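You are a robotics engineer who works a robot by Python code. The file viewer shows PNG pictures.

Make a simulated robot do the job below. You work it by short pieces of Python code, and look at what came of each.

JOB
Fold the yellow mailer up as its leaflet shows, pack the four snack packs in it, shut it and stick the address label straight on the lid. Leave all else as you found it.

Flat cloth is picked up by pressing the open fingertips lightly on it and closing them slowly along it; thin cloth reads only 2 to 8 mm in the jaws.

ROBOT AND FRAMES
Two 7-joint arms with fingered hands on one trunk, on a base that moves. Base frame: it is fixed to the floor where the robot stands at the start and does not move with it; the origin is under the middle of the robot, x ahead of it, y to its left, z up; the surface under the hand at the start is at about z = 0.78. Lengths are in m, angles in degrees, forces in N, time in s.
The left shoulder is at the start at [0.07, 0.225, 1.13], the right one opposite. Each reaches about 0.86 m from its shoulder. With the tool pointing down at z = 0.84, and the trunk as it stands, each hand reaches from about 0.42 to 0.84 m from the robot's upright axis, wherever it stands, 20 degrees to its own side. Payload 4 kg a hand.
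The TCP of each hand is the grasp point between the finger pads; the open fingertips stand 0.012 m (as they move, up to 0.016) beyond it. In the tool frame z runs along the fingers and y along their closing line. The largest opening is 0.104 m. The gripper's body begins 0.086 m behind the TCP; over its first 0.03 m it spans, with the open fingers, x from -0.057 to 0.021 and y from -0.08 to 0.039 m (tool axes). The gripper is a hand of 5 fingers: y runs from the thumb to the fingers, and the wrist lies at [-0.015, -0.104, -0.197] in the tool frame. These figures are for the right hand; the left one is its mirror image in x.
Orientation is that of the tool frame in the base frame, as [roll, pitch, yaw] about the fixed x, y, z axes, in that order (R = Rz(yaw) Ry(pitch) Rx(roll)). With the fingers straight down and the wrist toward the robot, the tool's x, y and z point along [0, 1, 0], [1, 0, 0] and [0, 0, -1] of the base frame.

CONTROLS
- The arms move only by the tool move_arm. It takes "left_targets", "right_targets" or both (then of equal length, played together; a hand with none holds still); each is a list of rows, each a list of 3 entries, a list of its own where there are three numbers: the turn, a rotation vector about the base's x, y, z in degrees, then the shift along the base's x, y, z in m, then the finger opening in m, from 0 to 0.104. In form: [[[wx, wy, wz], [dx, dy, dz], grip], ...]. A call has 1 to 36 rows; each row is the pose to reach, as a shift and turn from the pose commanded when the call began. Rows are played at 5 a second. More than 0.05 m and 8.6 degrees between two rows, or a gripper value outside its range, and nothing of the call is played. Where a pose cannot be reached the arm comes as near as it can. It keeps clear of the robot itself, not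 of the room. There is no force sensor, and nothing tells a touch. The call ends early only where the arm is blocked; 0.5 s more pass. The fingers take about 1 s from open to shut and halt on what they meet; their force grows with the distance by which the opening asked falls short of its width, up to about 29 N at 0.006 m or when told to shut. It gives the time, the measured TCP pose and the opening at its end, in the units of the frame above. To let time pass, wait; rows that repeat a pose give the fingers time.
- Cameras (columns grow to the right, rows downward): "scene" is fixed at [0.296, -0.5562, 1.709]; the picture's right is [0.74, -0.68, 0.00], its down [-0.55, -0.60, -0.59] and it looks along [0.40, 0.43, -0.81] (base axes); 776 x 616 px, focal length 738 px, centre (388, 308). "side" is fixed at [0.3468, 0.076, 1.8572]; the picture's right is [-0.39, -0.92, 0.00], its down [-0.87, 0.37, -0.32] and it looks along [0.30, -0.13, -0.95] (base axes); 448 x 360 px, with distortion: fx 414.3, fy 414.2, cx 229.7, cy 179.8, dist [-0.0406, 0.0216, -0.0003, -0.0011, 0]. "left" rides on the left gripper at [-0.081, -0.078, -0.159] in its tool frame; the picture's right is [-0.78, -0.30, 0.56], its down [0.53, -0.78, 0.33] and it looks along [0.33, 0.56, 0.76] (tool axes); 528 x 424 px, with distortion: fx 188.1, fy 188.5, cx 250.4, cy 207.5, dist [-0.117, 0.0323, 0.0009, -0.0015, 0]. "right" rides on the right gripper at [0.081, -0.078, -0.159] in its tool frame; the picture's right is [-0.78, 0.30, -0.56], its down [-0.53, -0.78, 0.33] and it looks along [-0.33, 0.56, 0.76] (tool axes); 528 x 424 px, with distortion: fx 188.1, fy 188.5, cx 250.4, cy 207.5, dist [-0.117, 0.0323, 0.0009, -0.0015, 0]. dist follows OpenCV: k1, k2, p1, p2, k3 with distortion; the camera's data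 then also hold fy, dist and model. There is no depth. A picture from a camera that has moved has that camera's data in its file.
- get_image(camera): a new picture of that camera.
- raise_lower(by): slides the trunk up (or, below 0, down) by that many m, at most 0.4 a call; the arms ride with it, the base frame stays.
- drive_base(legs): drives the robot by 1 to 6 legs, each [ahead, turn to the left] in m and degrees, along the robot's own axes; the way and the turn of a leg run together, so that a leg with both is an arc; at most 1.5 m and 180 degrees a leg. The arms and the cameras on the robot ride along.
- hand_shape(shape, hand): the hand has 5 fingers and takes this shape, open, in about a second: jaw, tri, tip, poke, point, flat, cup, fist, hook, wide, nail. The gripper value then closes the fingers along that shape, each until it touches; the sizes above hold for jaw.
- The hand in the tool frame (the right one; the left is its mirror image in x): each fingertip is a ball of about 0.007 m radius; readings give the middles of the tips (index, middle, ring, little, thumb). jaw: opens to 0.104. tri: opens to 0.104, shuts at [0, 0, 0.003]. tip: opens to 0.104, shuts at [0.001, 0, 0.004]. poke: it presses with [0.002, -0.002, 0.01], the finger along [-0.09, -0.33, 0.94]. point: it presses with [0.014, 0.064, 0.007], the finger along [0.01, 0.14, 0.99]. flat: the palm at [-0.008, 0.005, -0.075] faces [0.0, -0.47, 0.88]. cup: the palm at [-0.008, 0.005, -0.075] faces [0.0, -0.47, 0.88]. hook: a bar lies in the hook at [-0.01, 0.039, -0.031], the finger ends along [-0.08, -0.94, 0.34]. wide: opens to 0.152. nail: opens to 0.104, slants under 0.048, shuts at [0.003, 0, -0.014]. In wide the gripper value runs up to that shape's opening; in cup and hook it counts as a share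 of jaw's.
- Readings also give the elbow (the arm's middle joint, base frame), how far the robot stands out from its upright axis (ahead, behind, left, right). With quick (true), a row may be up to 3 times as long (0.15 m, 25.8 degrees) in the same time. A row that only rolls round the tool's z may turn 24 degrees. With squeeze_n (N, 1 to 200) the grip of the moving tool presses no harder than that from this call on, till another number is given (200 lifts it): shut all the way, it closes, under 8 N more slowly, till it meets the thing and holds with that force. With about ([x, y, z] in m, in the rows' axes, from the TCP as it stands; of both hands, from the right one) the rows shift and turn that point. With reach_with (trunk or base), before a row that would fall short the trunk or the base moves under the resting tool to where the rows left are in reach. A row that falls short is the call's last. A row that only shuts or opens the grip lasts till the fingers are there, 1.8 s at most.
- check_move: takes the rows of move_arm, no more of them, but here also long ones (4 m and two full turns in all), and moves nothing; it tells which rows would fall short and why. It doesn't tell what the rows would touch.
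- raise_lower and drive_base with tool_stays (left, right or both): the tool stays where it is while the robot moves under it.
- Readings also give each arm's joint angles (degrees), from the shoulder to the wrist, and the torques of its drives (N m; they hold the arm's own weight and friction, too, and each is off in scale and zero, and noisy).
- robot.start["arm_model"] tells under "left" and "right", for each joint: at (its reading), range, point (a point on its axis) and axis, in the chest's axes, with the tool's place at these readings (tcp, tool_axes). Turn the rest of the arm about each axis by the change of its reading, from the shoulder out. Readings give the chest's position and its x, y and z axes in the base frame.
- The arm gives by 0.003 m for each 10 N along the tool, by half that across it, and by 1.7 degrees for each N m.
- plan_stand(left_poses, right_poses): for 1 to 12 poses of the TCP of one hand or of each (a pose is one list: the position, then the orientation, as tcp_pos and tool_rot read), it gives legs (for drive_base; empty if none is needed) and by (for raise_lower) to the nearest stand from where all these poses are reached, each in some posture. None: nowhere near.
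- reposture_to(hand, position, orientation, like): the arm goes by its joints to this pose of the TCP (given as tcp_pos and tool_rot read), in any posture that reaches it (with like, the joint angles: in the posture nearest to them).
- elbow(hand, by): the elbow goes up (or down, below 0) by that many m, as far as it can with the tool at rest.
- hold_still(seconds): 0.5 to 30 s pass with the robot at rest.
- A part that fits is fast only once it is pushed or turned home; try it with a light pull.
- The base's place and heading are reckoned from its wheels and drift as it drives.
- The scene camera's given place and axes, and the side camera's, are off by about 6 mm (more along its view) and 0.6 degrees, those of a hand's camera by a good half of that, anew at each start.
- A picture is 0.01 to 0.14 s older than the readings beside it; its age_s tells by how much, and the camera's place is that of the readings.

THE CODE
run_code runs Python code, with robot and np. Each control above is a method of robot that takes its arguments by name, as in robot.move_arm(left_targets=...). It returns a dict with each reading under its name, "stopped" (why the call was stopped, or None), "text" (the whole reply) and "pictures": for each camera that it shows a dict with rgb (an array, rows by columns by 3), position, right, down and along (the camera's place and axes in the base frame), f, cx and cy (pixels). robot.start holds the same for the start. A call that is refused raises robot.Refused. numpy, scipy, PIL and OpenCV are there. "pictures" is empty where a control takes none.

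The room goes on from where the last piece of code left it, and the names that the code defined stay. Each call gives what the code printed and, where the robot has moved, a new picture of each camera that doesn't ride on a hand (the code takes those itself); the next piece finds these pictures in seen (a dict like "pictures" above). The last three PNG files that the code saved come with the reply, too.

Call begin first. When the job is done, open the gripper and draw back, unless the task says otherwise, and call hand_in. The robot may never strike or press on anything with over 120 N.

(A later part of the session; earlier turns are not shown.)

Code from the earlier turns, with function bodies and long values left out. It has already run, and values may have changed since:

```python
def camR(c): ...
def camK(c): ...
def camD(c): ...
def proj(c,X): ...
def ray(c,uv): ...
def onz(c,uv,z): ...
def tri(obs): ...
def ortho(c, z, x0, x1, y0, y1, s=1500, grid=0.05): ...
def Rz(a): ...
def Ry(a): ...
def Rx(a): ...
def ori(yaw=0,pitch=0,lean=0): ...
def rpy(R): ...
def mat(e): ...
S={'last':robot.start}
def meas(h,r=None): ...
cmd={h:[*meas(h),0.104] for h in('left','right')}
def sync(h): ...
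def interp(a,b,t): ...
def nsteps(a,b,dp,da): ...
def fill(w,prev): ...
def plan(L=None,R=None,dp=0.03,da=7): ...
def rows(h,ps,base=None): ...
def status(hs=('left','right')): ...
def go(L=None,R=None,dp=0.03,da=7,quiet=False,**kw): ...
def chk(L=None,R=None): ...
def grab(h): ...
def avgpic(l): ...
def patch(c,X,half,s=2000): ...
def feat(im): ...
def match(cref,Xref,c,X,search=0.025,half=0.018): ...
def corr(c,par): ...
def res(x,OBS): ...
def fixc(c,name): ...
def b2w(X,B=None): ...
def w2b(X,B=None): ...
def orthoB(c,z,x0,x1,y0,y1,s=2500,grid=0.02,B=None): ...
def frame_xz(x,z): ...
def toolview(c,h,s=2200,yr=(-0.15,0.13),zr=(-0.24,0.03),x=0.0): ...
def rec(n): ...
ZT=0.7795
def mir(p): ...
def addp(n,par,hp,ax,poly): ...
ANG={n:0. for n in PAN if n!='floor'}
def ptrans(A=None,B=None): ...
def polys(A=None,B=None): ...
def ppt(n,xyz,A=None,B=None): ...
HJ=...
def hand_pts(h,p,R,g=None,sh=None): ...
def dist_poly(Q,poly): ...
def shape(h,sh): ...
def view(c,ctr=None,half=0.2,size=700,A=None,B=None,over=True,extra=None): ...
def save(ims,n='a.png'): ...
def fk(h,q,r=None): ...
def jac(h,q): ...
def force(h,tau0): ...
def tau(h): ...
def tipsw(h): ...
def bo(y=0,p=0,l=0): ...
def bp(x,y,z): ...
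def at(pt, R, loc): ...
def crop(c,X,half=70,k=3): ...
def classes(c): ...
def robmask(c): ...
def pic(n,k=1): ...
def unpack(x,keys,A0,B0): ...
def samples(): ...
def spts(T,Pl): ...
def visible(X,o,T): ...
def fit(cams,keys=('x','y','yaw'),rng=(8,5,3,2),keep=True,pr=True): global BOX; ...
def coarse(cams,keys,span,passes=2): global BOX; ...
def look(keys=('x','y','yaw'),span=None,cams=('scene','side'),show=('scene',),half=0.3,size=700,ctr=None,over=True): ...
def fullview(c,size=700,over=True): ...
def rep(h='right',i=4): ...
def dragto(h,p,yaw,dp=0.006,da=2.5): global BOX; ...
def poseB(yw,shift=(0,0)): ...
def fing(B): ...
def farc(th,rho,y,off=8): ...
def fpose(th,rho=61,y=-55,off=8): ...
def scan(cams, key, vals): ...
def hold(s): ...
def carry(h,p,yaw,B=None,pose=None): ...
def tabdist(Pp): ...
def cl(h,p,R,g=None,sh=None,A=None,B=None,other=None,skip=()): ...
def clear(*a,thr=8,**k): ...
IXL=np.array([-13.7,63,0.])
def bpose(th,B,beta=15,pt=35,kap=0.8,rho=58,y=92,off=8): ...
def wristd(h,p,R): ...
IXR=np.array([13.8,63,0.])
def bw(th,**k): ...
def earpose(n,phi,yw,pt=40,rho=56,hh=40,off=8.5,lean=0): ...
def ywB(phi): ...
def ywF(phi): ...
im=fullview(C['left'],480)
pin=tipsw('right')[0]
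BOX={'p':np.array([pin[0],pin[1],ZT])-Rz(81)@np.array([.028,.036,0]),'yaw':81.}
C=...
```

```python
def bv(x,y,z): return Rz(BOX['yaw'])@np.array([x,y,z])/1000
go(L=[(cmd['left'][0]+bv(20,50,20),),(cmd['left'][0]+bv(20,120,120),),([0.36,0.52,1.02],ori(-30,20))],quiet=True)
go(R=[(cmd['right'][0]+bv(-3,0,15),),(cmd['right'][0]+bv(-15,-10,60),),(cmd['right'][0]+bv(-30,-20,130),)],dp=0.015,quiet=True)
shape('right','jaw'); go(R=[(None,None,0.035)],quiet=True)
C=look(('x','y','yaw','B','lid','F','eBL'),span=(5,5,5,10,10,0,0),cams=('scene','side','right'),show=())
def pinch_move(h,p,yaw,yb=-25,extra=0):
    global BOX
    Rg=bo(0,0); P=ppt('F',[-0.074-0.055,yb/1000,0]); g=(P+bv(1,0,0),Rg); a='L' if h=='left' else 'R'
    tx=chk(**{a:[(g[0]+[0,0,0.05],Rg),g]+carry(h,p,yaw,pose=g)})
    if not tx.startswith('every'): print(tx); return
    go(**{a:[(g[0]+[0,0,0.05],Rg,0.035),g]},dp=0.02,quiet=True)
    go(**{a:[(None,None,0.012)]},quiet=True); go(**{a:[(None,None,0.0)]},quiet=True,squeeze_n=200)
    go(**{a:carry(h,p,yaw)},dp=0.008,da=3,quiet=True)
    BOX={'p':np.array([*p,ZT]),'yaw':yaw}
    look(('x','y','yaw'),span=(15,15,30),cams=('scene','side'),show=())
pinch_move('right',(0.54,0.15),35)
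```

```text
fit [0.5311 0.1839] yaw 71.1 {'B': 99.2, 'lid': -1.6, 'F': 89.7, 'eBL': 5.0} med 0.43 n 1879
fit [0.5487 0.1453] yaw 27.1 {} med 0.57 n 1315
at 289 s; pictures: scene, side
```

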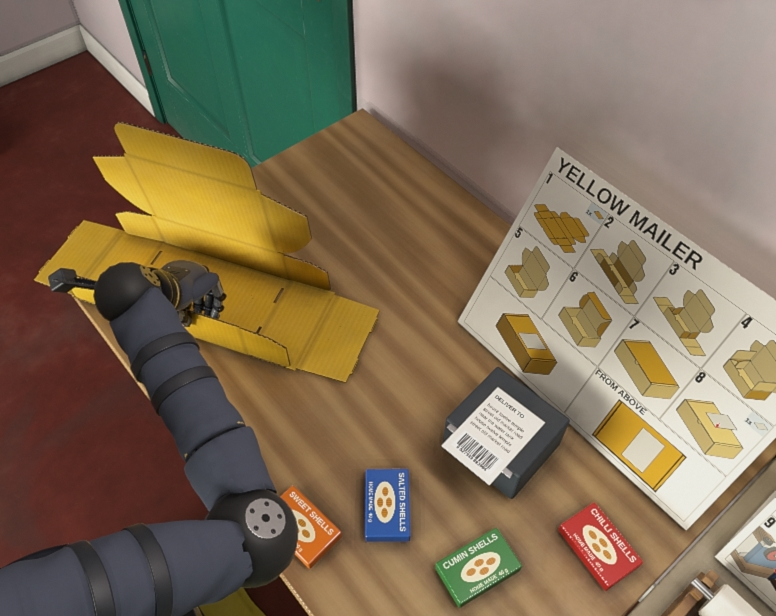

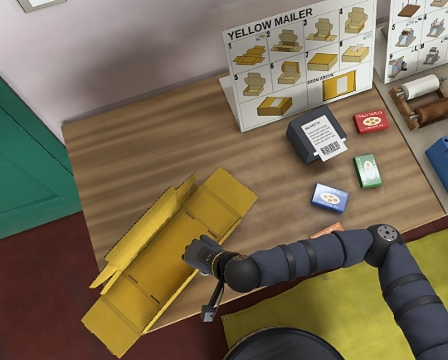

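```python
go(R=[(None,None,0.035)],quiet=True); go(R=[(cmd['right'][0]+[0,0,0.05],)],quiet=True)
C=look(('x','y','yaw','B','lid','F','eBL'),cams=('scene','side','right'),show=())
Rh=bo(30,0)
for g,x in((0.08,-8),(0.09,-8)): print(clear('right',bp(x,-15,14),Rh,g=g,thr=15))
go(R=[(bp(-15,-15,105),Rh,0.06),(bp(-10,-15,60),Rh,0.075),(bp(-8,-15,22),Rh,0.08)],dp=0.02,quiet=True); t0=tau('right')
go(R=[(bp(-8,-15,5.5),Rh)],dp=0.004); print(force('right',t0),(tipsw('right')[:,2]-ZT)*1000)
def lidpush(th,yw=-45,pt=50,r=55,y=75):
    R=bo(yw,pt); return (at(ppt('lid',np.array([146.5+r,y,8.5])/1000,{'B':th}),R,IXL),R)
w=[lidpush(118),lidpush(100),lidpush(86)]
print(chk(L=w)[:50],[clear('left',*x,A={'B':min(t,99)},thr=10) for x,t in zip(w,(118,100,86))])
for phi in(-15,0,30,60,90,123):
    x=earpose('eBL',phi,ywB(phi),hh=34); print(phi,'%.2f'%wristd('left',*x),clear('left',*x,A={'eBL':max(phi,0),'B':86},skip=[('eBL','ix2')],thr=10))
```

```text
fit [0.5482 0.1451] yaw 26.9 {'B': 97.0, 'lid': -1.2, 'F': 88.1, 'eBL': 4.3} med 0.51 n 1737
floor:mi2=0 B:li0=-4 lid:li0=-2 table:mi2=3
floor:mi2=0 F:th2=13 B:li0=-6 lid:li0=-4 table:mi2=3
right p [0.5487 0.128  0.794 ] err mm [ 0.9 -0.1  9. ] rot err [ 0.3 -0.5 -0.2] gap 0.0811 q [ 62   7 -76  78  53 -56  12]
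[ 0.1422 -2.6125 17.5053] [10.6795 11.3592 14.7704 29.4187 11.1734]
every row is in reach
left fingertips at the last  ['', 'lid:ix2=3 DL:li0=1', 'lid:ix2=0 DL:li0=-1']
-15 0.66 
0 0.65 eBL:ix1=-3
30 0.60 eBL:ix1=2
60 0.56 eBL:ix1=7 IL:mi1=4
90 0.51 SL:mi1=2 rL:mi1=2 IL:ri1=4 table:mi1=5
123 0.47 SL:mi1=3 table:mi1=5
at 295 s; pictures: scene, side
```

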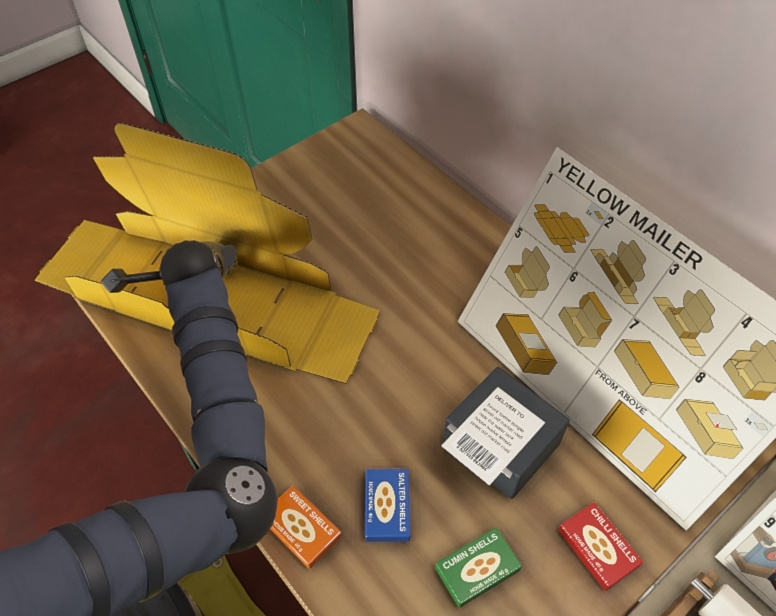

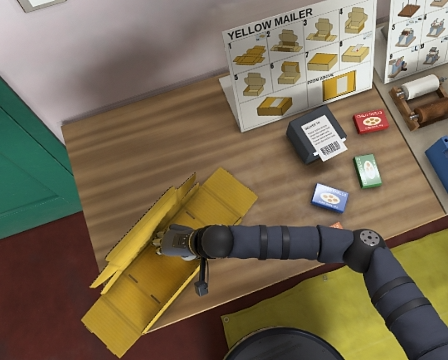

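```python
C=look(('x','y','yaw','B','lid','F'),span=(2,2,2,6,6,0),cams=('scene','side','right'),show=())
w=[lidpush(t,yw=-30,r=75,y=85) for t in(115,98,86)]
print([clear('left',*x,A={'B':min(t,ANG['B'])},thr=10) for x,t in zip(w,(115,98,86))]); print(chk(L=w)[:22])
print([clear('left',*x,thr=10) for x in plan(L=w[:1])['left']])
for yw,pt,ln in((-100,20,0),(-90,20,0),(-80,10,0),(-90,25,-15),(-90,25,15),(-60,0,0)):
    print(yw,pt,ln); Bs=ANG['B']; ANG['B']=86
    for phi in(-12,0,45,90,123):
        x=earpose('eBL',phi,np.interp(phi,[0,125],[yw,-70]),pt,hh=36,rho=58,lean=ln); print('  ',phi,'%.2f'%wristd('left',*x),clear('left',*x,A={'eBL':max(phi,0)},skip=[('eBL','ix')],thr=8))
    ANG['B']=Bs
```

```text
fit [0.5484 0.1453] yaw 27.0 {'B': 96.1, 'lid': 0.2, 'F': 89.0} med 0.51 n 1702
['', 'lid:ix2=5', 'lid:ix2=0']
every row is in reach

['', '', '', '', '', '', '', '', '', '', '', '']
-100 20 0
   -12 0.59 
   0 0.58 
   45 0.50 
   90 0.44 
   123 0.41 
-90 20 0
   -12 0.56 
   0 0.55 
   45 0.48 
   90 0.43 
   123 0.41 
-80 10 0
   -12 0.51 
   0 0.50 
   45 0.45 
   90 0.41 
   123 0.40 
-90 25 -15
   -12 0.62 
   0 0.61 
   45 0.54 
   90 0.49 
   123 0.47 
-90 25 15
   -12 0.52 
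   0 0.51 
   45 0.44 
   90 0.39 
   123 0.37 
-60 0 0
   -12 0.45 eBL:th2=3
   0 0.44 
   45 0.40 
   90 0.39 
   123 0.40 DL:li0=6
at 295 s; pictures: scene, side
```

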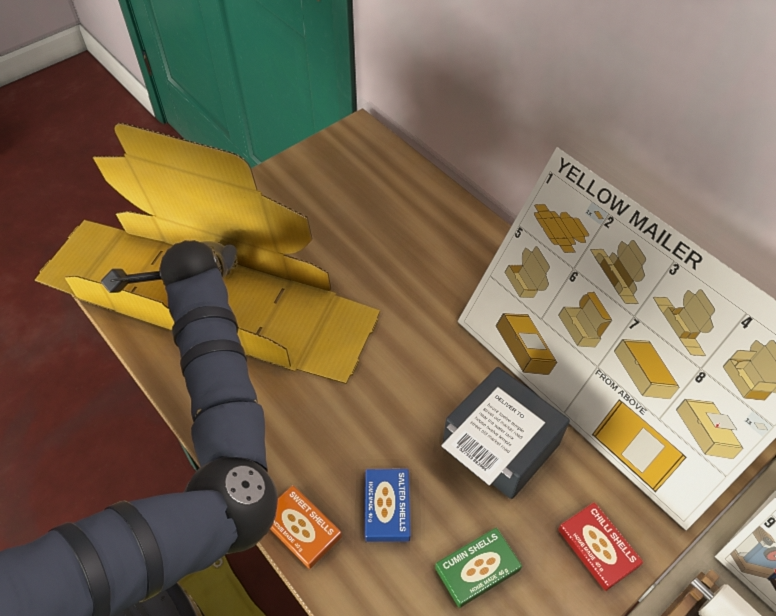

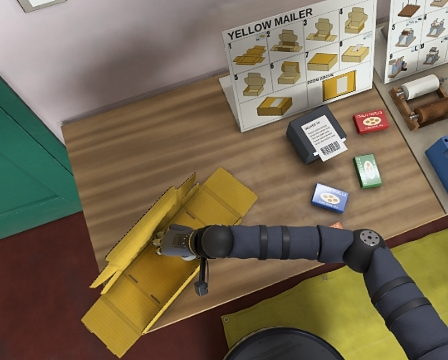

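```python
go(L=w[:1],quiet=True); go(L=w[1:],dp=0.004,quiet=True); go(L=[lidpush(105,yw=-30,r=75,y=85)],dp=0.006,quiet=True)
ANG['B']=87; C=look(('x','y','yaw','B','lid','F','eBL'),span=(2,2,2,6,6,0,0),cams=('scene','side','right'),show=())
def eB(phi,n='eBL',yw0=-90,yw1=-70,**k): return earpose(n,phi,np.interp(phi,[0,125],[yw0,yw1]),15,hh=32,rho=58,**k)
x=eB(-14); path=[(cmd['left'][0]+bv(-10,130,0),),(x[0]+bv(0,50,40),x[1]),(x[0]+bv(0,40,0),x[1]),x]
cs=[clear('left',*p,thr=5) for p in plan(L=path)['left']]; print(cs)
if not any(cs):
    go(L=path,dp=0.025,quiet=True); t0=tau('left')
    for phi in(5,15,30):
        go(L=[eB(phi)],dp=0.004,quiet=True); rep('left',0)
    ANG['eBL']=28; C=look(('x','y','yaw','B','lid','eBL'),cams=('scene','side','right'),show=('scene','right'),half=0.25,size=500)
```

```text
fit [0.5487 0.1454] yaw 26.9 {'B': 86.3, 'lid': -0.3, 'F': 89.0, 'eBL': 4.0} med 0.52 n 1608
['', '', '', '', '', '', '', '', '', '', '', '', '', '', '', '', '', '', '']
F [ 0.9 -1.3 -1.5] tip [ 81.  172.7  33.1] err [0.5 0.5 0.1]
F [ 0.7 -1.3 -1. ] tip [ 69.2 171.9  33.5] err [ 0.1 -0.5 -0.6]
F [ 2.4 -1.  -1.5] tip [ 55.  167.1  33.1] err [ 0.9  0.3 -1. ]
fit [0.5492 0.1444] yaw 27.0 {'B': 93.5, 'lid': -5.4, 'eBL': 25.5} med 0.51 n 1541
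at 315 s; pictures: scene, side, a.png
```

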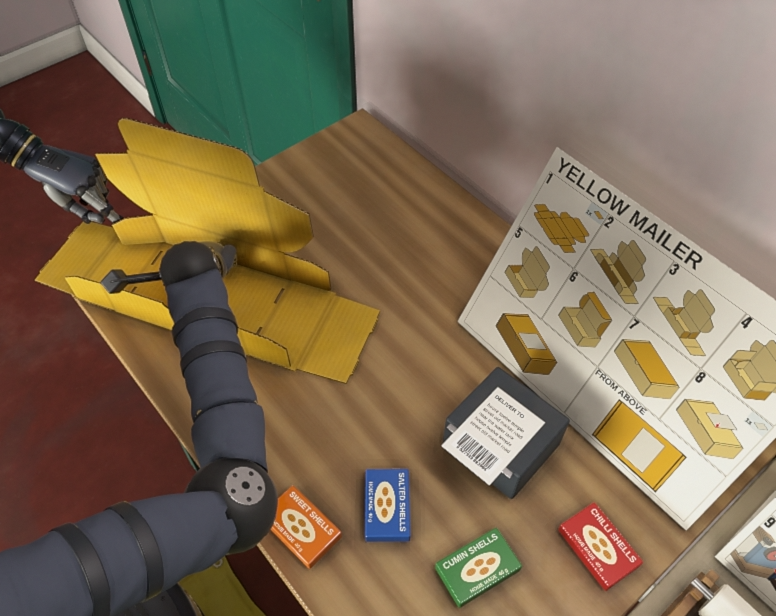

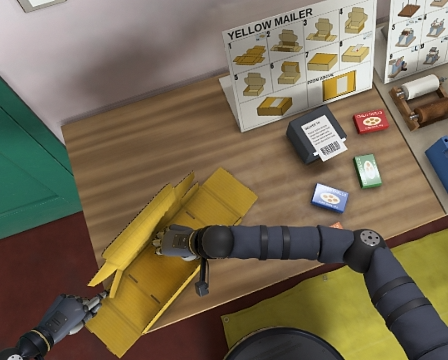

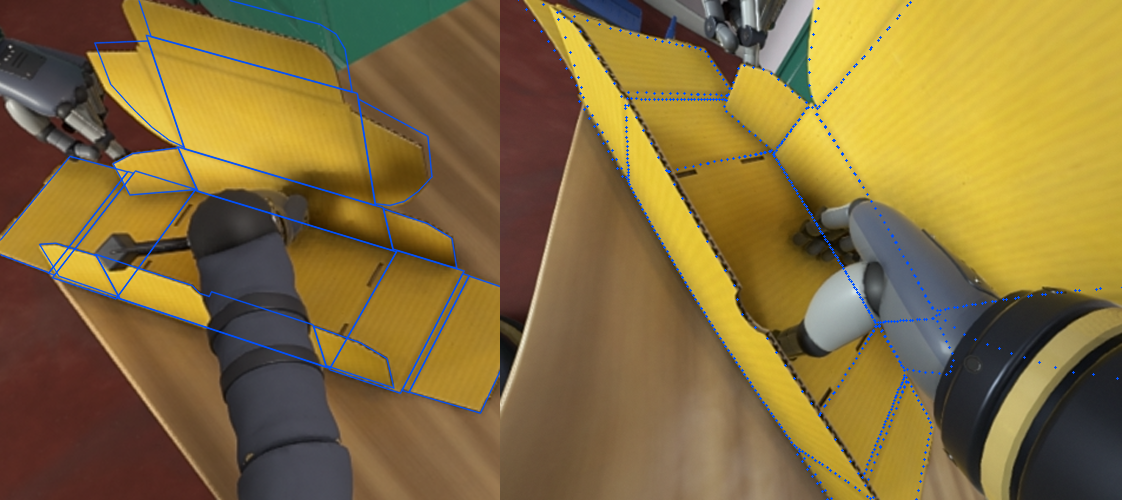

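```python
ANG.update(B=91,lid=0)
def eB(phi,n='eBL',yw0=-90,yw1=-70,hh=20,**k): return earpose(n,phi,np.interp(phi,[0,125],[yw0,yw1]),15,hh=hh,rho=58,**k)
def errn(h): return np.linalg.norm(meas(h)[0]-cmd[h][0])*1000
go(L=[eB(20,hh=26),eB(20)],dp=0.005,quiet=True)
for phi in(35,45,60,75,90,105,122):
    go(L=[eB(phi)],dp=0.004,quiet=True); rep('left',0)
    if errn('left')>3.5: print('resist'); break
ANG['eBL']=phi-2; C={n:pic(n) for n in('side','right','left')}; scan([C['right'],C['left'],C['side']],'eBL',np.arange(phi-25,phi+15,1.))
C=look(('x','y','yaw','B','lid','eBL'),span=(2,2,2,6,6,0),cams=('scene','side','right'),show=('scene','right'),half=0.25,size=500)
```

```text
F [ 2.9 -0.9 -1. ] tip [ 49.7 164.1  22. ] err [ 1.7 -0.9  0.4]
F [ 2.  -1.2 -0. ] tip [ 39.3 160.5  21.8] err [ 0.9 -0.4  1.4]
F [ 1.5 -1.7 -0.7] tip [ 27.9 149.9  21.1] err [ 0.7 -0.3  1. ]
F [-0.2 -1.6  0. ] tip [ 20.5 135.1  23.5] err [ 0.7 -0.2  1.2]
F [-1.4 -1.   1.6] tip [ 15.3 121.7  20.6] err [ 0.2 -0.2 -1. ]
F [-3.8 -0.6  2.5] tip [ 15.3 106.6  20. ] err [-0.2 -0.7  0. ]
F [-5.3  1.2  3.9] tip [19.3 91.1 21.4] err [-0.1  0.5  0.7]
eBL [(125.0, 7.0), (104.0, 2.2), (98.0, 1.6)]
fit [0.5483 0.145 ] yaw 27.0 {'B': 89.6, 'lid': 2.0, 'eBL': 125.1} med 0.50 n 1635
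at 326 s; pictures: scene, side, a.png
```

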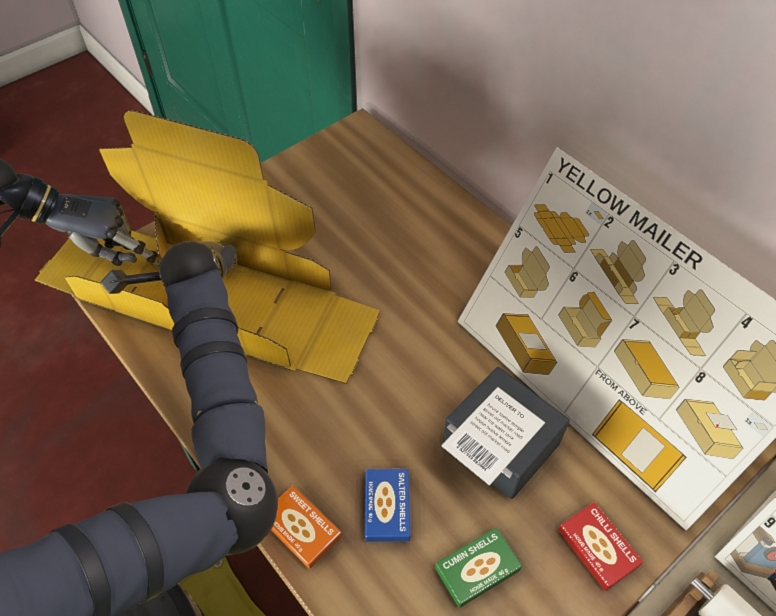

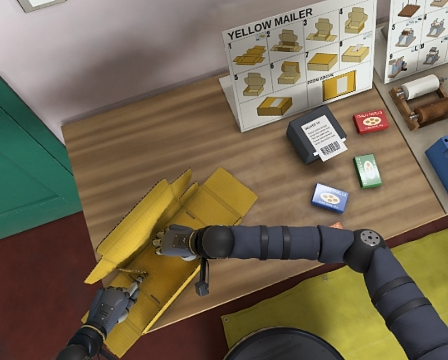

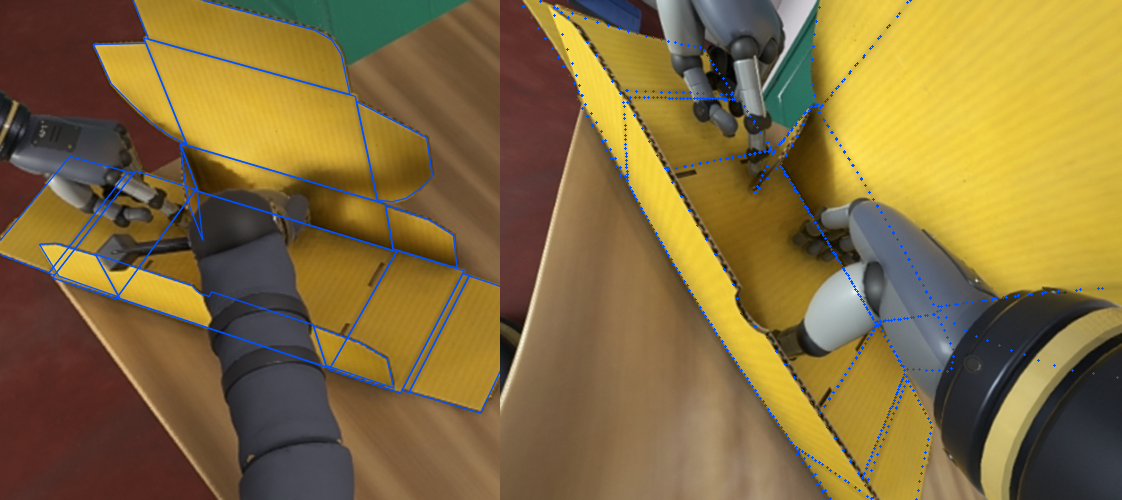

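```python
go(L=[eB(p) for p in(110,95,80,65)],dp=0.004,quiet=True)
C={n:pic(n) for n in('side','right','left')}; scan([C['right'],C['left'],C['side']],'eBL',np.arange(60,120,1.))
def eF(phi,n='eFL',yw0=-65,yw1=-90,hh=20,pt=12,**k): return earpose(n,phi,np.interp(phi,[0,125],[yw0,yw1]),pt,hh=hh,rho=58,**k)
for phi in(-14,0,30,60,90,120):
    x=eF(phi); print(phi,'%.2f'%wristd('left',*x),clear('left',*x,A={'eFL':max(phi,0)},skip=[('eFL','ix2')],thr=8))
x=eF(-14); path=[(cmd['left'][0]+bv(0,40,80),),(x[0]+bv(0,10,80),x[1]),x]
print([clear('left',*p,thr=5) for p in plan(L=path)['left']])
print(chk(L=path+[eF(p) for p in(30,60,90,120)]).split('\nleft fingertips')[0])
```

```text
eBL [(82.0, 5.3), (99.0, 2.4), (118.0, 1.7)]
-14 0.30 
0 0.31 eFL:ix1=1
30 0.35 eFL:ix1=4
60 0.39 eFL:ix1=6
90 0.42 eFL:ix1=7
120 0.43 eBL:mi0=-5 eFL:ix1=6
['', '', '', '', '', '', '', '', '', '', '']
every row is in reach
at 330 s; pictures: scene, side
```

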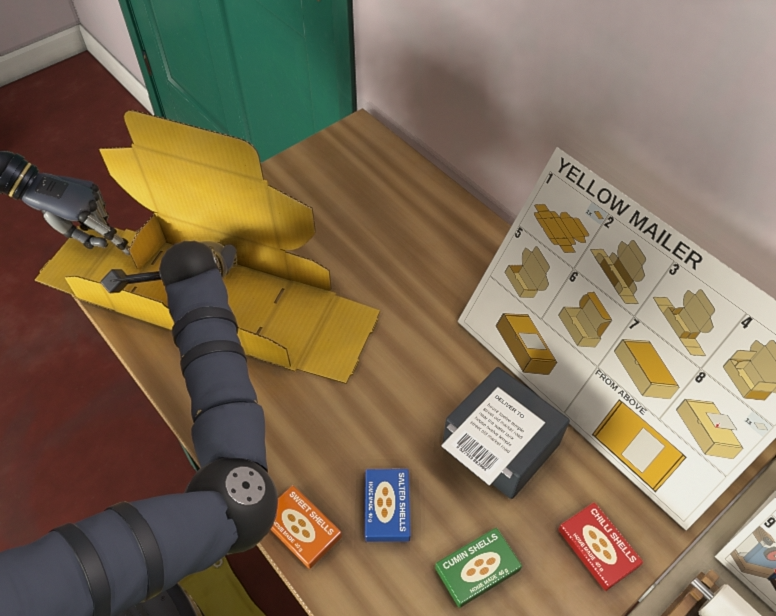

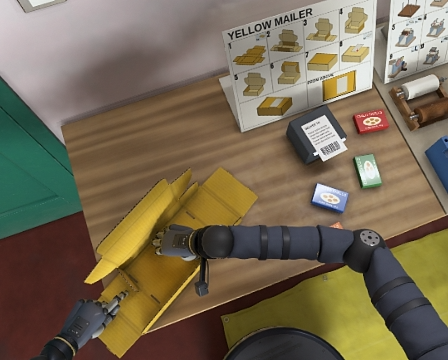

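```python
def eF(phi,n='eFL',yw0=-60,yw1=-100,hh=19,pt=15,**k): return earpose(n,phi,np.interp(phi,[0,125],[yw0,yw1]),pt,hh=hh,rho=58,lean=np.interp(phi,[0,90],[10,0]),**k)
for phi in(0,60,124): print(clear('left',*eF(phi),A={'eFL':phi},skip=[('eFL','ix2')],thr=8))
x=eF(-14); path=[(cmd['left'][0]+bv(0,40,80),),(x[0]+bv(0,10,80),x[1]),x]
tx=chk(L=path+[eF(p) for p in(30,60,90,124)]); print(tx[:200] if not tx.startswith('every') else 'ok')
if tx.startswith('every'):
    go(L=path,dp=0.02,quiet=True); t0=tau('left')
    for phi in(5,20,35,50,70,90,107,124):
        go(L=[eF(phi)],dp=0.004,quiet=True); rep('left',0)
        if errn('left')>3.8: print('resist'); break
    ANG['eFL']=phi; C=look(('x','y','yaw','F','eFL'),cams=('scene','side','right'),show=('right',),size=500)
```

```text
eFL:ix1=4
eFL:ix1=7
eBL:ri0=-10 eFL:ix1=7
left hand would fall short: row 2 (row 2: joint 4 at its end (1 is at the shoulder); short by 0.011 m and 2.0 degrees; another posture of the arm reaches the last pose; with reach_with the robot looks
at 330 s; pictures: scene, side
```

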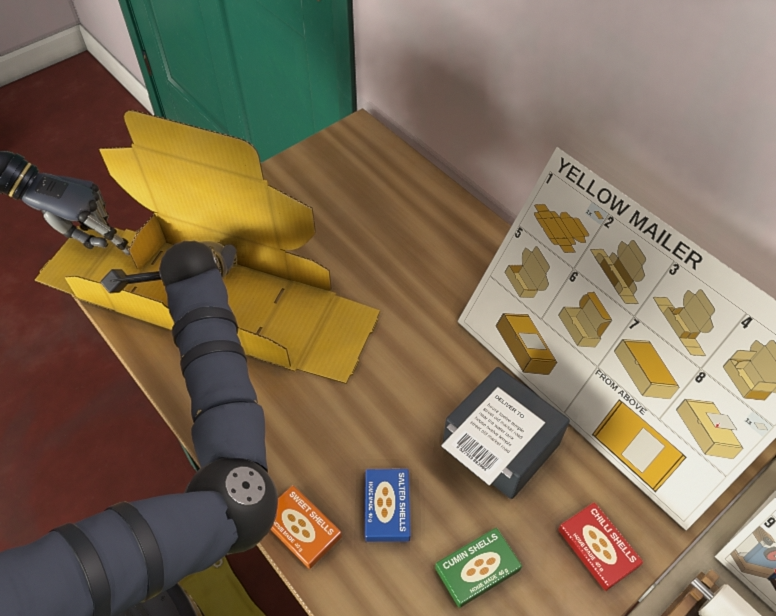

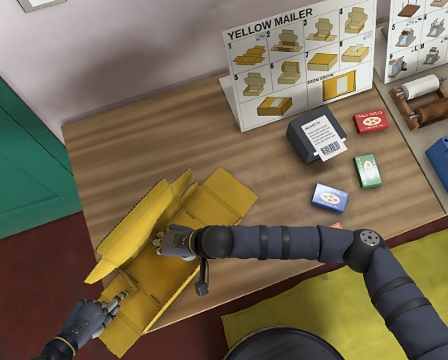

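```python
def eF(phi,n='eFL',yw0=-72,yw1=-72,hh=19,pt=18,**k): return earpose(n,phi,np.interp(phi,[0,125],[yw0,yw1]),pt,hh=hh,rho=58,lean=np.interp(phi,[0,90],[10,0]),**k)
for phi in(0,60,124): print(clear('left',*eF(phi),A={'eFL':phi},skip=[('eFL','ix2')],thr=8))
x=eF(-14); path=[(cmd['left'][0]+bv(0,65,10),),(x[0]+bv(0,42,10),x[1]),x]
cs=[clear('left',*p,thr=4) for p in plan(L=path,dp=0.01)['left']]; print([c for c in cs if c])
tx=chk(L=path+[eF(p) for p in(30,60,90,124)]); print(tx[:200] if not tx.startswith('every') else 'ok')
if tx.startswith('every') and not any(cs[2:]):
    go(L=path,dp=0.02,quiet=True); t0=tau('left')
    for phi in(5,20,35,50,70,90,107,124):
        go(L=[eF(phi)],dp=0.004,quiet=True); rep('left',0)
        if errn('left')>3.8: print('resist'); break
    ANG['eFL']=phi; C=look(('x','y','yaw','F','eFL'),cams=('scene','side','right'),show=('right',),size=500)
```

```text
eFL:ix1=3
eFL:ix1=8
eBL:ri0=6 eFL:ix1=6
[]
ok
F [ 0.4 -0.9 -0.6] tip [-77.6 173.2  20.5] err [0.3 0.6 0.3]
F [ 0.8 -2.3 -2.2] tip [-62.9 170.3  20.3] err [ 0.3  0.1 -0.6]
F [ 3.1 -4.3 -5.5] tip [-48.5 165.9  20.7] err [ 0.7  0.8 -0.1]
F [ 3.4 -4.7 -6.2] tip [-35.3 156.9  20.6] err [-0.3 -0.4 -0.7]
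F [ 4.9 -6.  -7.8] tip [-22.5 144.   20.6] err [0.5 0.2 0.3]
F [ 5.6 -6.2 -8.3] tip [-16.  120.9  23. ] err [ 0.3 -0.7  1.3]
F [ 4.5 -5.3 -7.5] tip [-15.8 103.   21.4] err [ 0.8 -1.1  0.8]
F [ 3.1 -4.8 -4.9] tip [-21.8  87.8  24.1] err [-0.1 -0.8  2.1]
fit [0.5492 0.145 ] yaw 26.9 {'F': 86.2, 'eFL': 126.2} med 0.49 n 1611
at 345 s; pictures: scene, side, a.png
```

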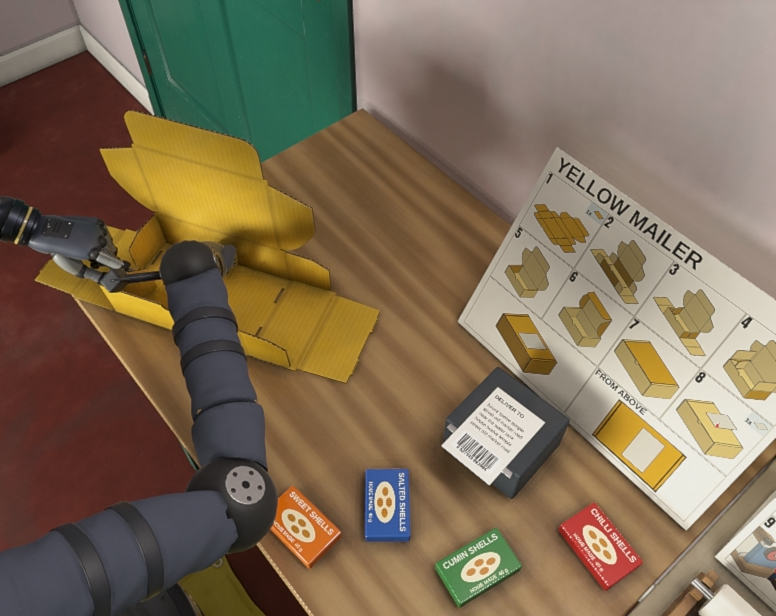

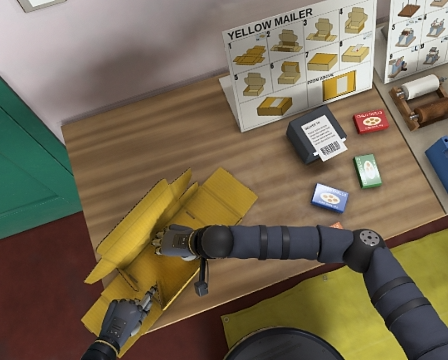

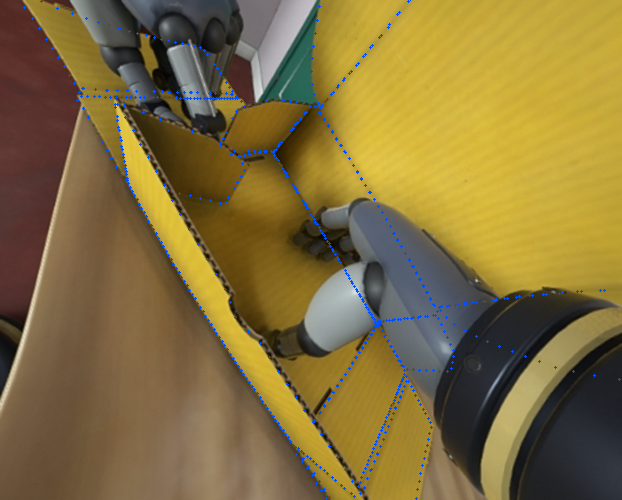

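```python
go(L=[eF(p) for p in(110,95,80,62)],dp=0.004,quiet=True)
go(L=[(cmd['left'][0]+bv(10,70,40),),(cmd['left'][0]+bv(40,120,70),bo(-80,15))],quiet=True)
shape('left','nail'); go(L=[(None,None,0.044)],quiet=True)
C={n:pic(n) for n in('scene','side','right','left')}; scan([C['right'],C['left'],C['side']],'eFL',np.arange(60,120,1.))
fit(list(C.values()),('x','y','yaw','B','lid','F','eBL','eFL'),rng=(4,3,2))
THL=np.array(S['last']['left_fingertips'][4])*1000; print(THL)
def spose(th,s=1,rho=138,x=30,off=8,yw=-80,pt=None):
    t=np.radians(th); P=bp(x,s*(116.5+rho*np.cos(t)+off*np.sin(t)),1.3+rho*np.sin(t)-off*np.cos(t))
    R=bo(s*yw,np.interp(th,[0,50,90],[26,22,12]) if pt is None else pt); return (at(P,R,THL*[s,1,1]),R)
x=spose(0,rho=168,off=11); path=[(x[0]+[0,0,0.07],x[1]),x,spose(0,off=11)]
print([c for c in [clear('left',*p,thr=3) for p in plan(L=path,dp=0.01)['left']] if c])
for th in (20,40,60): print(clear('left',*spose(th),A={'SL':th}))
print(chk(L=path+[spose(t) for t in(20,40,60)]).split('\nleft fingertips')[0])
```

```text
eFL [(81.0, 6.9), (85.0, 6.7), (102.0, 2.1)]
fit [0.5498 0.1453] yaw 27.0 {'B': 91.5, 'lid': -0.3, 'F': 86.1, 'eBL': 86.3, 'eFL': 82.2} med 0.51 n 2297
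[ -1.1 -30.3 -14.9]
['IL:th2=2', 'IL:th2=1', 'IL:th1=-3']
IL:th2=-3
IL:th2=-3
IL:th2=-3 DL:ri0=-7
every row is in reach
at 353 s; pictures: scene, side
```

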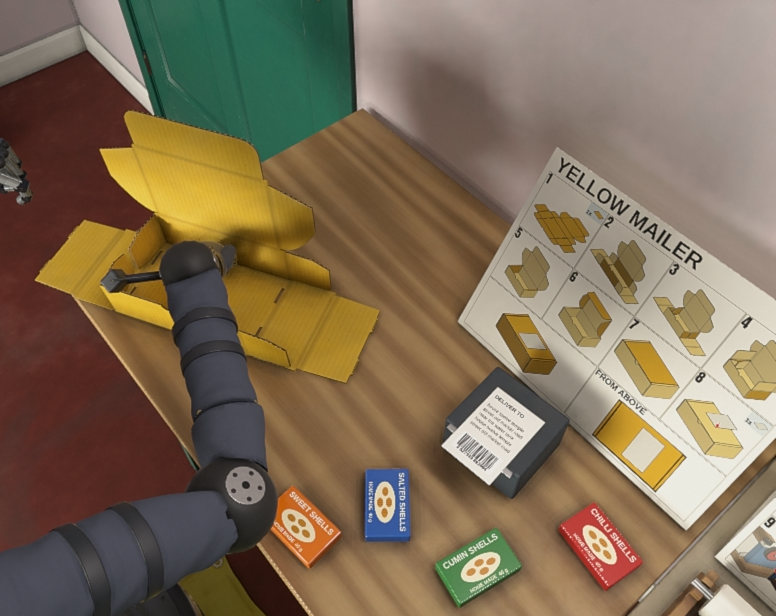

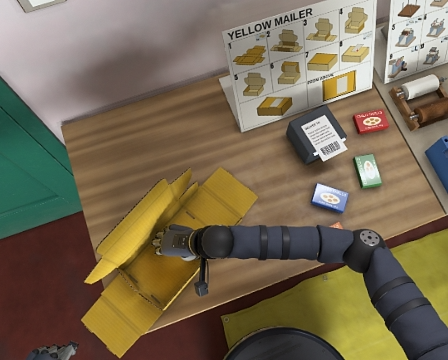

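```python
HJ[('nail',46)]=[(-41,-50),(-51,-20),(-31,-15),(58,-40),(48,-18),(29.5,-14.5),(33,-29),(5,-30),(-4,-47)]
x=spose(0,rho=168,off=11,x=10); path=[(x[0]+[0,0,0.07],x[1]),x,spose(0,off=11,x=10,rho=140)]
go(L=path[:1],quiet=True); go(L=path[1:],dp=0.01,quiet=True); t0=tau('left')
go(L=[spose(t,x=10,rho=139) for t in(10,20,30,40)],dp=0.008,quiet=True); rep('left',4)
ANG.update(SL=35,rL=3,IL=3); C=look(('SL','IL','rL'),span=(20,20,0),cams=('scene','side','right'),show=())
im=fullview(C['right'],450)
go(L=[spose(t,x=10,rho=r_,off=o) for t,r_,o in((35,141,8),(28,146,8),(20,152,8),(15,175,8),(15,200,8))],dp=0.008,quiet=True)
ANG.update(SL=20); C=look(('SL','IL','rL'),span=(20,20,0),cams=('scene','side','right'),show=())
save([im,view(C['scene'],half=0.22,size=450,ctr=bp(0,130,40))])
```

```text
F [-0.3 -2.5 -2.4] tip [  8.5 228.7  85. ] err [-1.4  0.6  0.5]
fit [0.5498 0.1453] yaw 27.0 {'SL': 36.2, 'IL': 32.8, 'rL': -18.8} med 0.61 n 1452
fit [0.5498 0.1453] yaw 27.0 {'SL': 6.7, 'IL': -12.0, 'rL': 26.1} med 0.60 n 1548
at 364 s; pictures: scene, side, a.png
```

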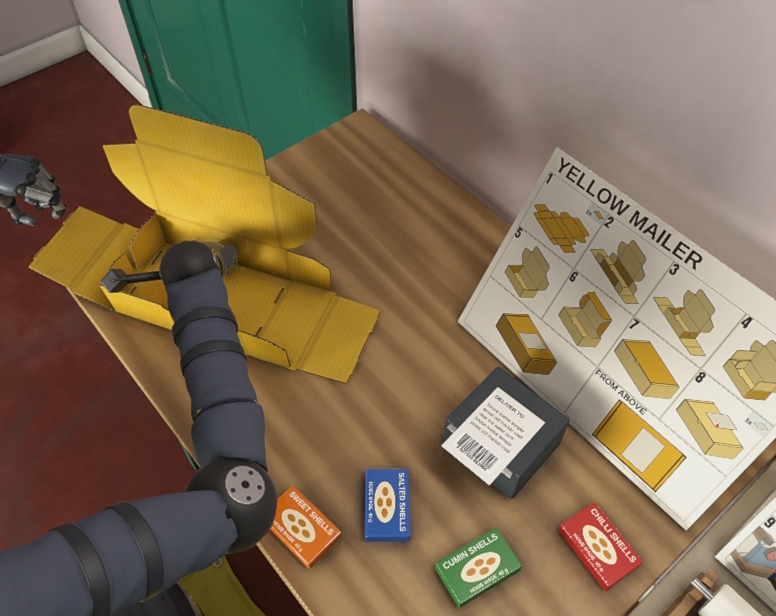

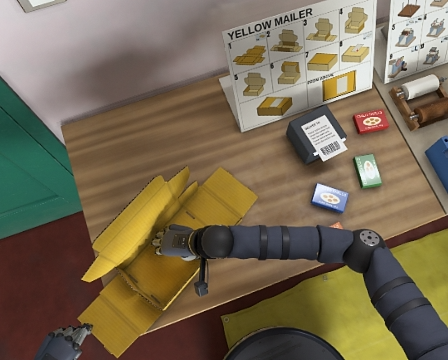

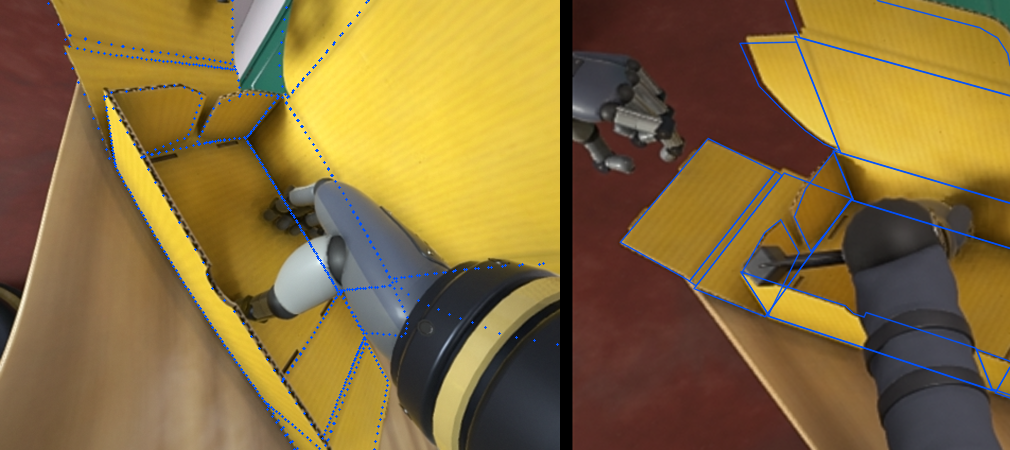

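```python
def unpack(x,keys,A0,B0):
    A=dict(A0); B={'p':B0['p'].copy(),'yaw':B0['yaw']}
    for k,v in zip(keys,x):
        if k=='x': B['p'][0]+=v/1000
        elif k=='y': B['p'][1]+=v/1000
        elif k=='yaw': B['yaw']+=v*0.4
        elif k[0]=='U': A['r'+k[1]]+=v/2; A['I'+k[1]]+=v/2
        else: A[k]+=v
    return A,B
def angs(): print({k:round(float(v)) for k,v in ANG.items() if abs(v)>0.5})
ANG.update(SL=8,rL=6,IL=6)
go(L=[(cmd['left'][0]+bv(0,30,100),),([0.40,0.52,1.05],ori(-40,15))],quiet=True)
go(R=[(bp(-8,-15,25),),(bp(-10,-15,60),None,0.07),(bp(-25,-20,112),None,0.05)],dp=0.015,quiet=True)
C=look(('x','y','yaw','B','lid','F','SL','UL','DL'),span=(2,2,2,6,6,0,0,0,10),cams=('scene','side','right'),show=()); angs()
pinch_move('right',(0.535,0.12),-4)
```

```text
fit [0.5493 0.1439] yaw 27.1 {'B': 93.0, 'lid': -6.2, 'F': 85.9, 'SL': 15.3, 'DL': -4.1} med 0.42 n 1777
{'F': 86, 'B': 93, 'lid': -6, 'eBL': 86, 'eFL': 82, 'SL': 15, 'rL': -1, 'IL': -1, 'DL': -4}
fit [0.5335 0.1121] yaw -11.5 {} med 0.56 n 1472
at 376 s; pictures: scene, side
```

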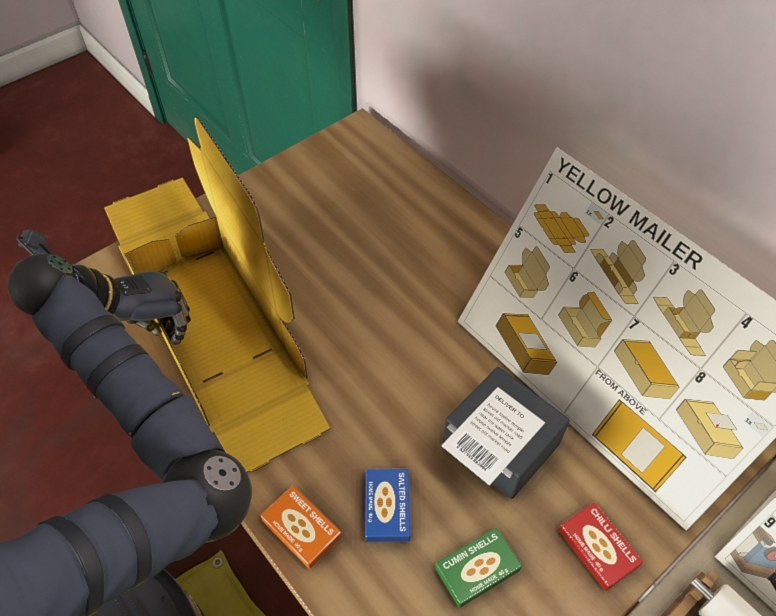

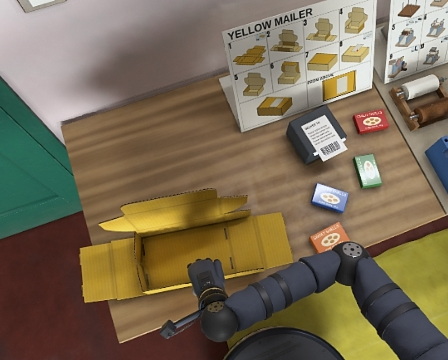

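```python
go(R=[(None,None,0.035)],quiet=True); go(R=[(cmd['right'][0]+[0,0,0.06],),([0.47,-0.14,0.95],ori(40,15))],quiet=True)
shape('left','jaw'); shape('right','point')
C=look(('x','y','yaw','B','lid','F','SL','UL','eBL','eFL'),span=(3,3,3,6,6,0,0,0,0,0),cams=('scene','side','right'),show=())
def safe(h,path,thr=3,skip=(),A=None,ignore_first=0,reach=True,dp=0.012):
    a='L' if h=='left' else 'R'
    cs=[clear(h,*p,thr=thr,skip=skip,A=A) for p in plan(**{a:path},dp=dp)[h]][ignore_first:]; bad=[(i,c) for i,c in enumerate(cs) if c]
    tx=chk(**{a:path}) if reach else 'every'
    if bad: print('clear:',bad[:3],'...',bad[-2:])
    if not tx.startswith('every'): print(tx[:260])
    return not bad and tx.startswith('every')
def sgo(h,path,thr=3,skip=(),A=None,ignore_first=0,dp=0.025,quiet=True,**k):
    if not safe(h,path,thr,skip,A,ignore_first): raise RuntimeError('unsafe path')
    return go(**{'L' if h=='left' else 'R':path},dp=dp,quiet=quiet,**k)
Rh=bo(-30,0)
sgo('left',[(bp(-30,20,150),Rh,0.05),(bp(-20,15,100),Rh,0.06),(bp(-12,15,60),Rh,0.075),(bp(-10,15,22),Rh,0.08)],thr=0)
t0=tau('left'); go(L=[(bp(-10,15,6),Rh)],dp=0.004); print(force('left',t0))
for phi in(-14,0,60,124): print(clear('right',*eB(phi,'eBR'),A={'eBR':max(0,phi)},skip=[('eBR','ix2')],thr=8),'|',clear('right',*eF(phi,'eFR'),A={'eFR':max(0,phi),'eBR':85},skip=[('eFR','ix2')],thr=8))
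print(chk(R=[eB(p,'eBR') for p in(-14,30,60,90,124)]+[eF(p,'eFR') for p in(-14,30,60,90,124)])[:200])
```

```text
fit [0.5334 0.1108] yaw -12.3 {'B': 93.9, 'lid': -6.7, 'F': 89.3, 'SL': 10.9, 'eBL': 86.7, 'eFL': 85.6} med 0.55 n 2181
left p [0.4976 0.1791 0.9282] err mm [-29.3  51.5 142.7] rot err [-1.6 -1.   0.1] gap 0.0811 q [-37 147  15 119 -51   4 173]
[ 0.1926 -0.0306  0.7717]
 | 
eBR:ix1=2 | eFR:ix1=3
eBR:ix1=7 | eFR:ix1=8
eBR:ix1=6 | eBR:mi0=6 eFR:ix1=6
every row is in reach
right fingertips at the last pose, as now bent (base frame): [[0.494, 0.028, 0.8], [0.472, -0.055, 0.833], [0.482, -0.067, 0.838], [0.492, -0.074, 0.841], [0.47, -0.002, 0.816]]
at 389 s; pictures: scene, side
```

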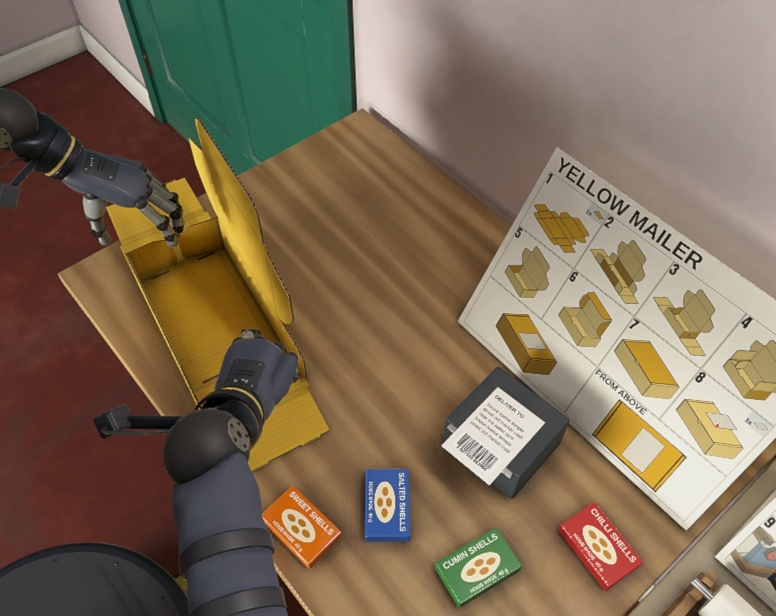

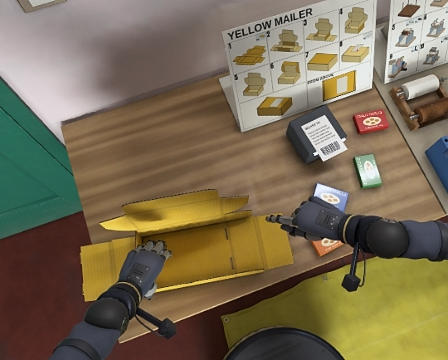

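```python
print(S['last']['text'][:900]); print([k for k in S['last'] if k not in robot.start])
```

```text
time_s: 388.6
left_tcp_pos: [0.4976, 0.1791, 0.9282]
left_tool_rot: [178.2, 0.5, 47.8]
left_finger_gap: 0.0811
left_shape: jaw
left_fingertips: [[-0.0057, 0.0478, 0.0039], [0.0113, 0.0468, 0.0039], [0.027, 0.047, 0.0005], [0.0422, 0.0482, -0.0155], [0.0003, -0.0486, 0.0026]]
left_joint angles: [-37.1, 147.4, 14.9, 119.0, -50.7, 3.7, 172.9]
left_joint torques: [12.91, 4.85, 3.12, -1.84, -0.05, -0.59, 0.27]
left_elbow: [0.2568, 0.3985, 1.3426]
right_tcp_pos: [0.4708, -0.1387, 0.9507]
right_tool_rot: [165.1, -0.1, 129.6]
right_finger_gap: 0.0001
right_shape: point
right_fingertips: [[0.0133, 0.0615, -0.0004], [-0.0109, -0.0072, -0.0572], [-0.0251, -0.0101, -0.0626], [-0.0374, -0.0107, -0.0662], [0.0183, 0.0299, -0.0273]]
right_joint angles: [74.1, 66.7, -76.2, 132.5, 57.9, -47.8, 35.2]
right_joint torques: [8.84, 2.8, 9.12, -0.03, -0.32, 0.75, 0.0]
right_elbow: [0.2145, -0.5192, 1.092]
left
["left joints allow a turn about the tool's z of"]
at 389 s; pictures: none, as the robot has not moved
```

```python
def go(L=None,R=None,dp=0.03,da=7,quiet=False,**kw):
    out=plan(L,R,dp,da); n=len(next(iter(out.values())))
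    for i in range(0,n,36):
        a={h+'_targets':rows(h,out[h][i:i+36]) for h in out}
        r=robot.move_arm(**a,**kw); S['last']=r
        for h in out: cmd[h]=list(out[h][i:i+36][-1])
        odd=not r['text'].startswith('time_s') or 'short' in r['text']
        big=max(errn(h) for h in out)>16
        if odd: print('NOTE:',[l for l in r['text'].split('\n') if 'short' in l] or r['text'][:300])
        if r['stopped'] or big or 'short' in r['text']:
            print('STOPPED',r['stopped']); status(out.keys())
            for h in out: sync(h)
            raise RuntimeError('stopped')
    if not quiet: status(out.keys())
    return r
def repost(h,p,R,like):
    r=robot.reposture_to(hand=h,position=list(map(float,p)),orientation=rpy(R).tolist(),like=list(map(float,like))); S['last']=r
    cmd[h][0]=np.array(p,float); cmd[h][1]=R; status([h]); print(r['stopped'],r[h+'_elbow'])
sync('left')
path=[([0.46,0.24,0.99],),([0.44,0.5,1.03],)]; print(chk(L=path)[:250])
sgo('left',path,quiet=False)
repost('left',[0.45,0.5,1.03],ori(-30,10),[20,53,19,110,70,-90,-9])
```

```text
every row is in reach
left fingertips at the last pose, as now bent (base frame): [[0.47, 0.464, 1.027], [0.482, 0.476, 1.027], [0.492, 0.488, 1.031], [0.503, 0.499, 1.046], [0.404, 0.532, 1.025]]
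left p [0.4398 0.5005 1.0284] err mm [-0.2  0.5 -1.6] rot err [0. 0. 0.] gap 0.0811 q [ 15 109 -19  91 -40  62 124]
left p [0.4496 0.5025 1.0303] err mm [-0.4  2.5  0.3] rot err [ 0.   0.  -0.3] gap 0.0812 q [-13  75  42  97 102 -79 -29]
None [0.0677, 0.5446, 1.057]
at 396 s; pictures: scene, side
```

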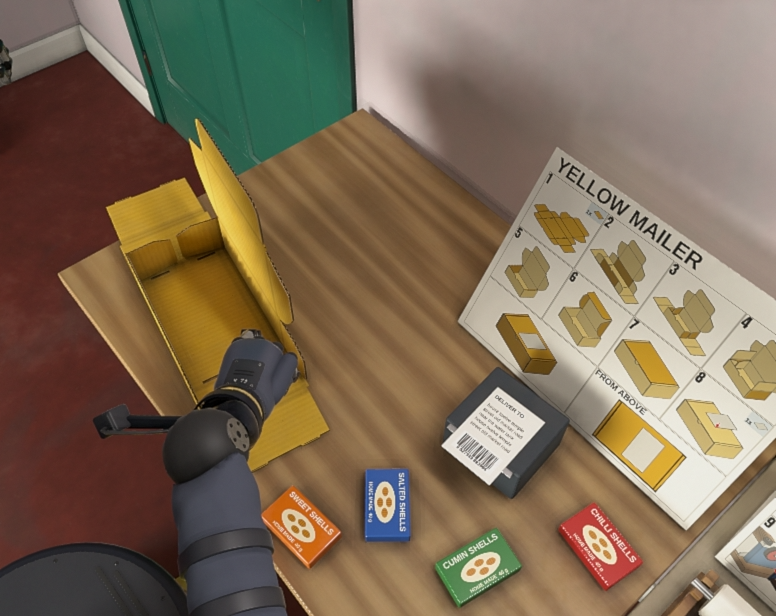

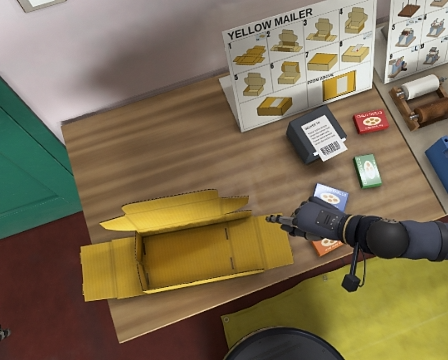

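```python
def trunk(by):
    z0={h:meas(h)[0].copy() for h in cmd}
    r=robot.raise_lower(by=by); S['last']=r
    for h in cmd: cmd[h][0]=cmd[h][0]+np.array([0,0,by])
    status(); print(r['chest position'])
trunk(0.08)
go(L=[([0.45,0.42,0.98],ori(-40,5))],R=[([0.47,-0.17,0.95],ori(50,15))])
C=look(('x','y','yaw','B','lid','F','SL','UL','eBL','eFL'),cams=('scene','side','right'),show=())
Rh=bo(-30,0)
sgo('left',[(bp(-30,40,140),Rh,0.05),(bp(-20,15,100),Rh,0.06),(bp(-12,15,60),Rh,0.075),(bp(-10,15,22),Rh,0.08)],thr=0,quiet=False)
t0=tau('left'); go(L=[(bp(-10,15,6),Rh)],dp=0.004); print(force('left',t0))
```

```text
left p [0.4502 0.5006 1.11  ] err mm [0.2 0.6 0. ] rot err [ 0.1  0.  -0.3] gap 0.0812 q [-12  75  41  97 101 -79 -29]
right p [ 0.4713 -0.139   1.0292] err mm [ 1.3  1.  -0.8] rot err [ 0.   0.1 -0.4] gap 0.0001 q [ 74  67 -77 132  58 -48  35]
[-0.0004, 0.0006, 1.2131]
left p [0.4495 0.4208 0.9783] err mm [-0.5  0.8 -1.7] rot err [ 0.1  0.  -0.1] gap 0.0812 q [-14  70  22 107  96 -66 -34]
right p [ 0.4701 -0.1702  0.95  ] err mm [ 0.1 -0.2  0. ] rot err [-0.2  0.1 -0.2] gap 0.0001 q [ 67  71 -83 124  69 -30   8]
fit [0.5335 0.1108] yaw -12.3 {'B': 94.0, 'lid': -6.9, 'F': 88.9, 'SL': 11.9, 'eBL': 86.0, 'eFL': 84.8} med 0.57 n 2141
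left p [0.5273 0.1279 0.8012] err mm [ 0.4  0.4 -0.3] rot err [-0.   0.1  0.2] gap 0.0783 q [ 28  34 -42  99  45 -61  -2]
left p [0.5288 0.1264 0.7926] err mm [ 1.9 -1.1  7.1] rot err [-0.4 -0.6  0.1] gap 0.0791 q [ 28  34 -43  98  45 -59  -3]
[-0.7905  1.2852 14.1416]
at 405 s; pictures: scene, side
```

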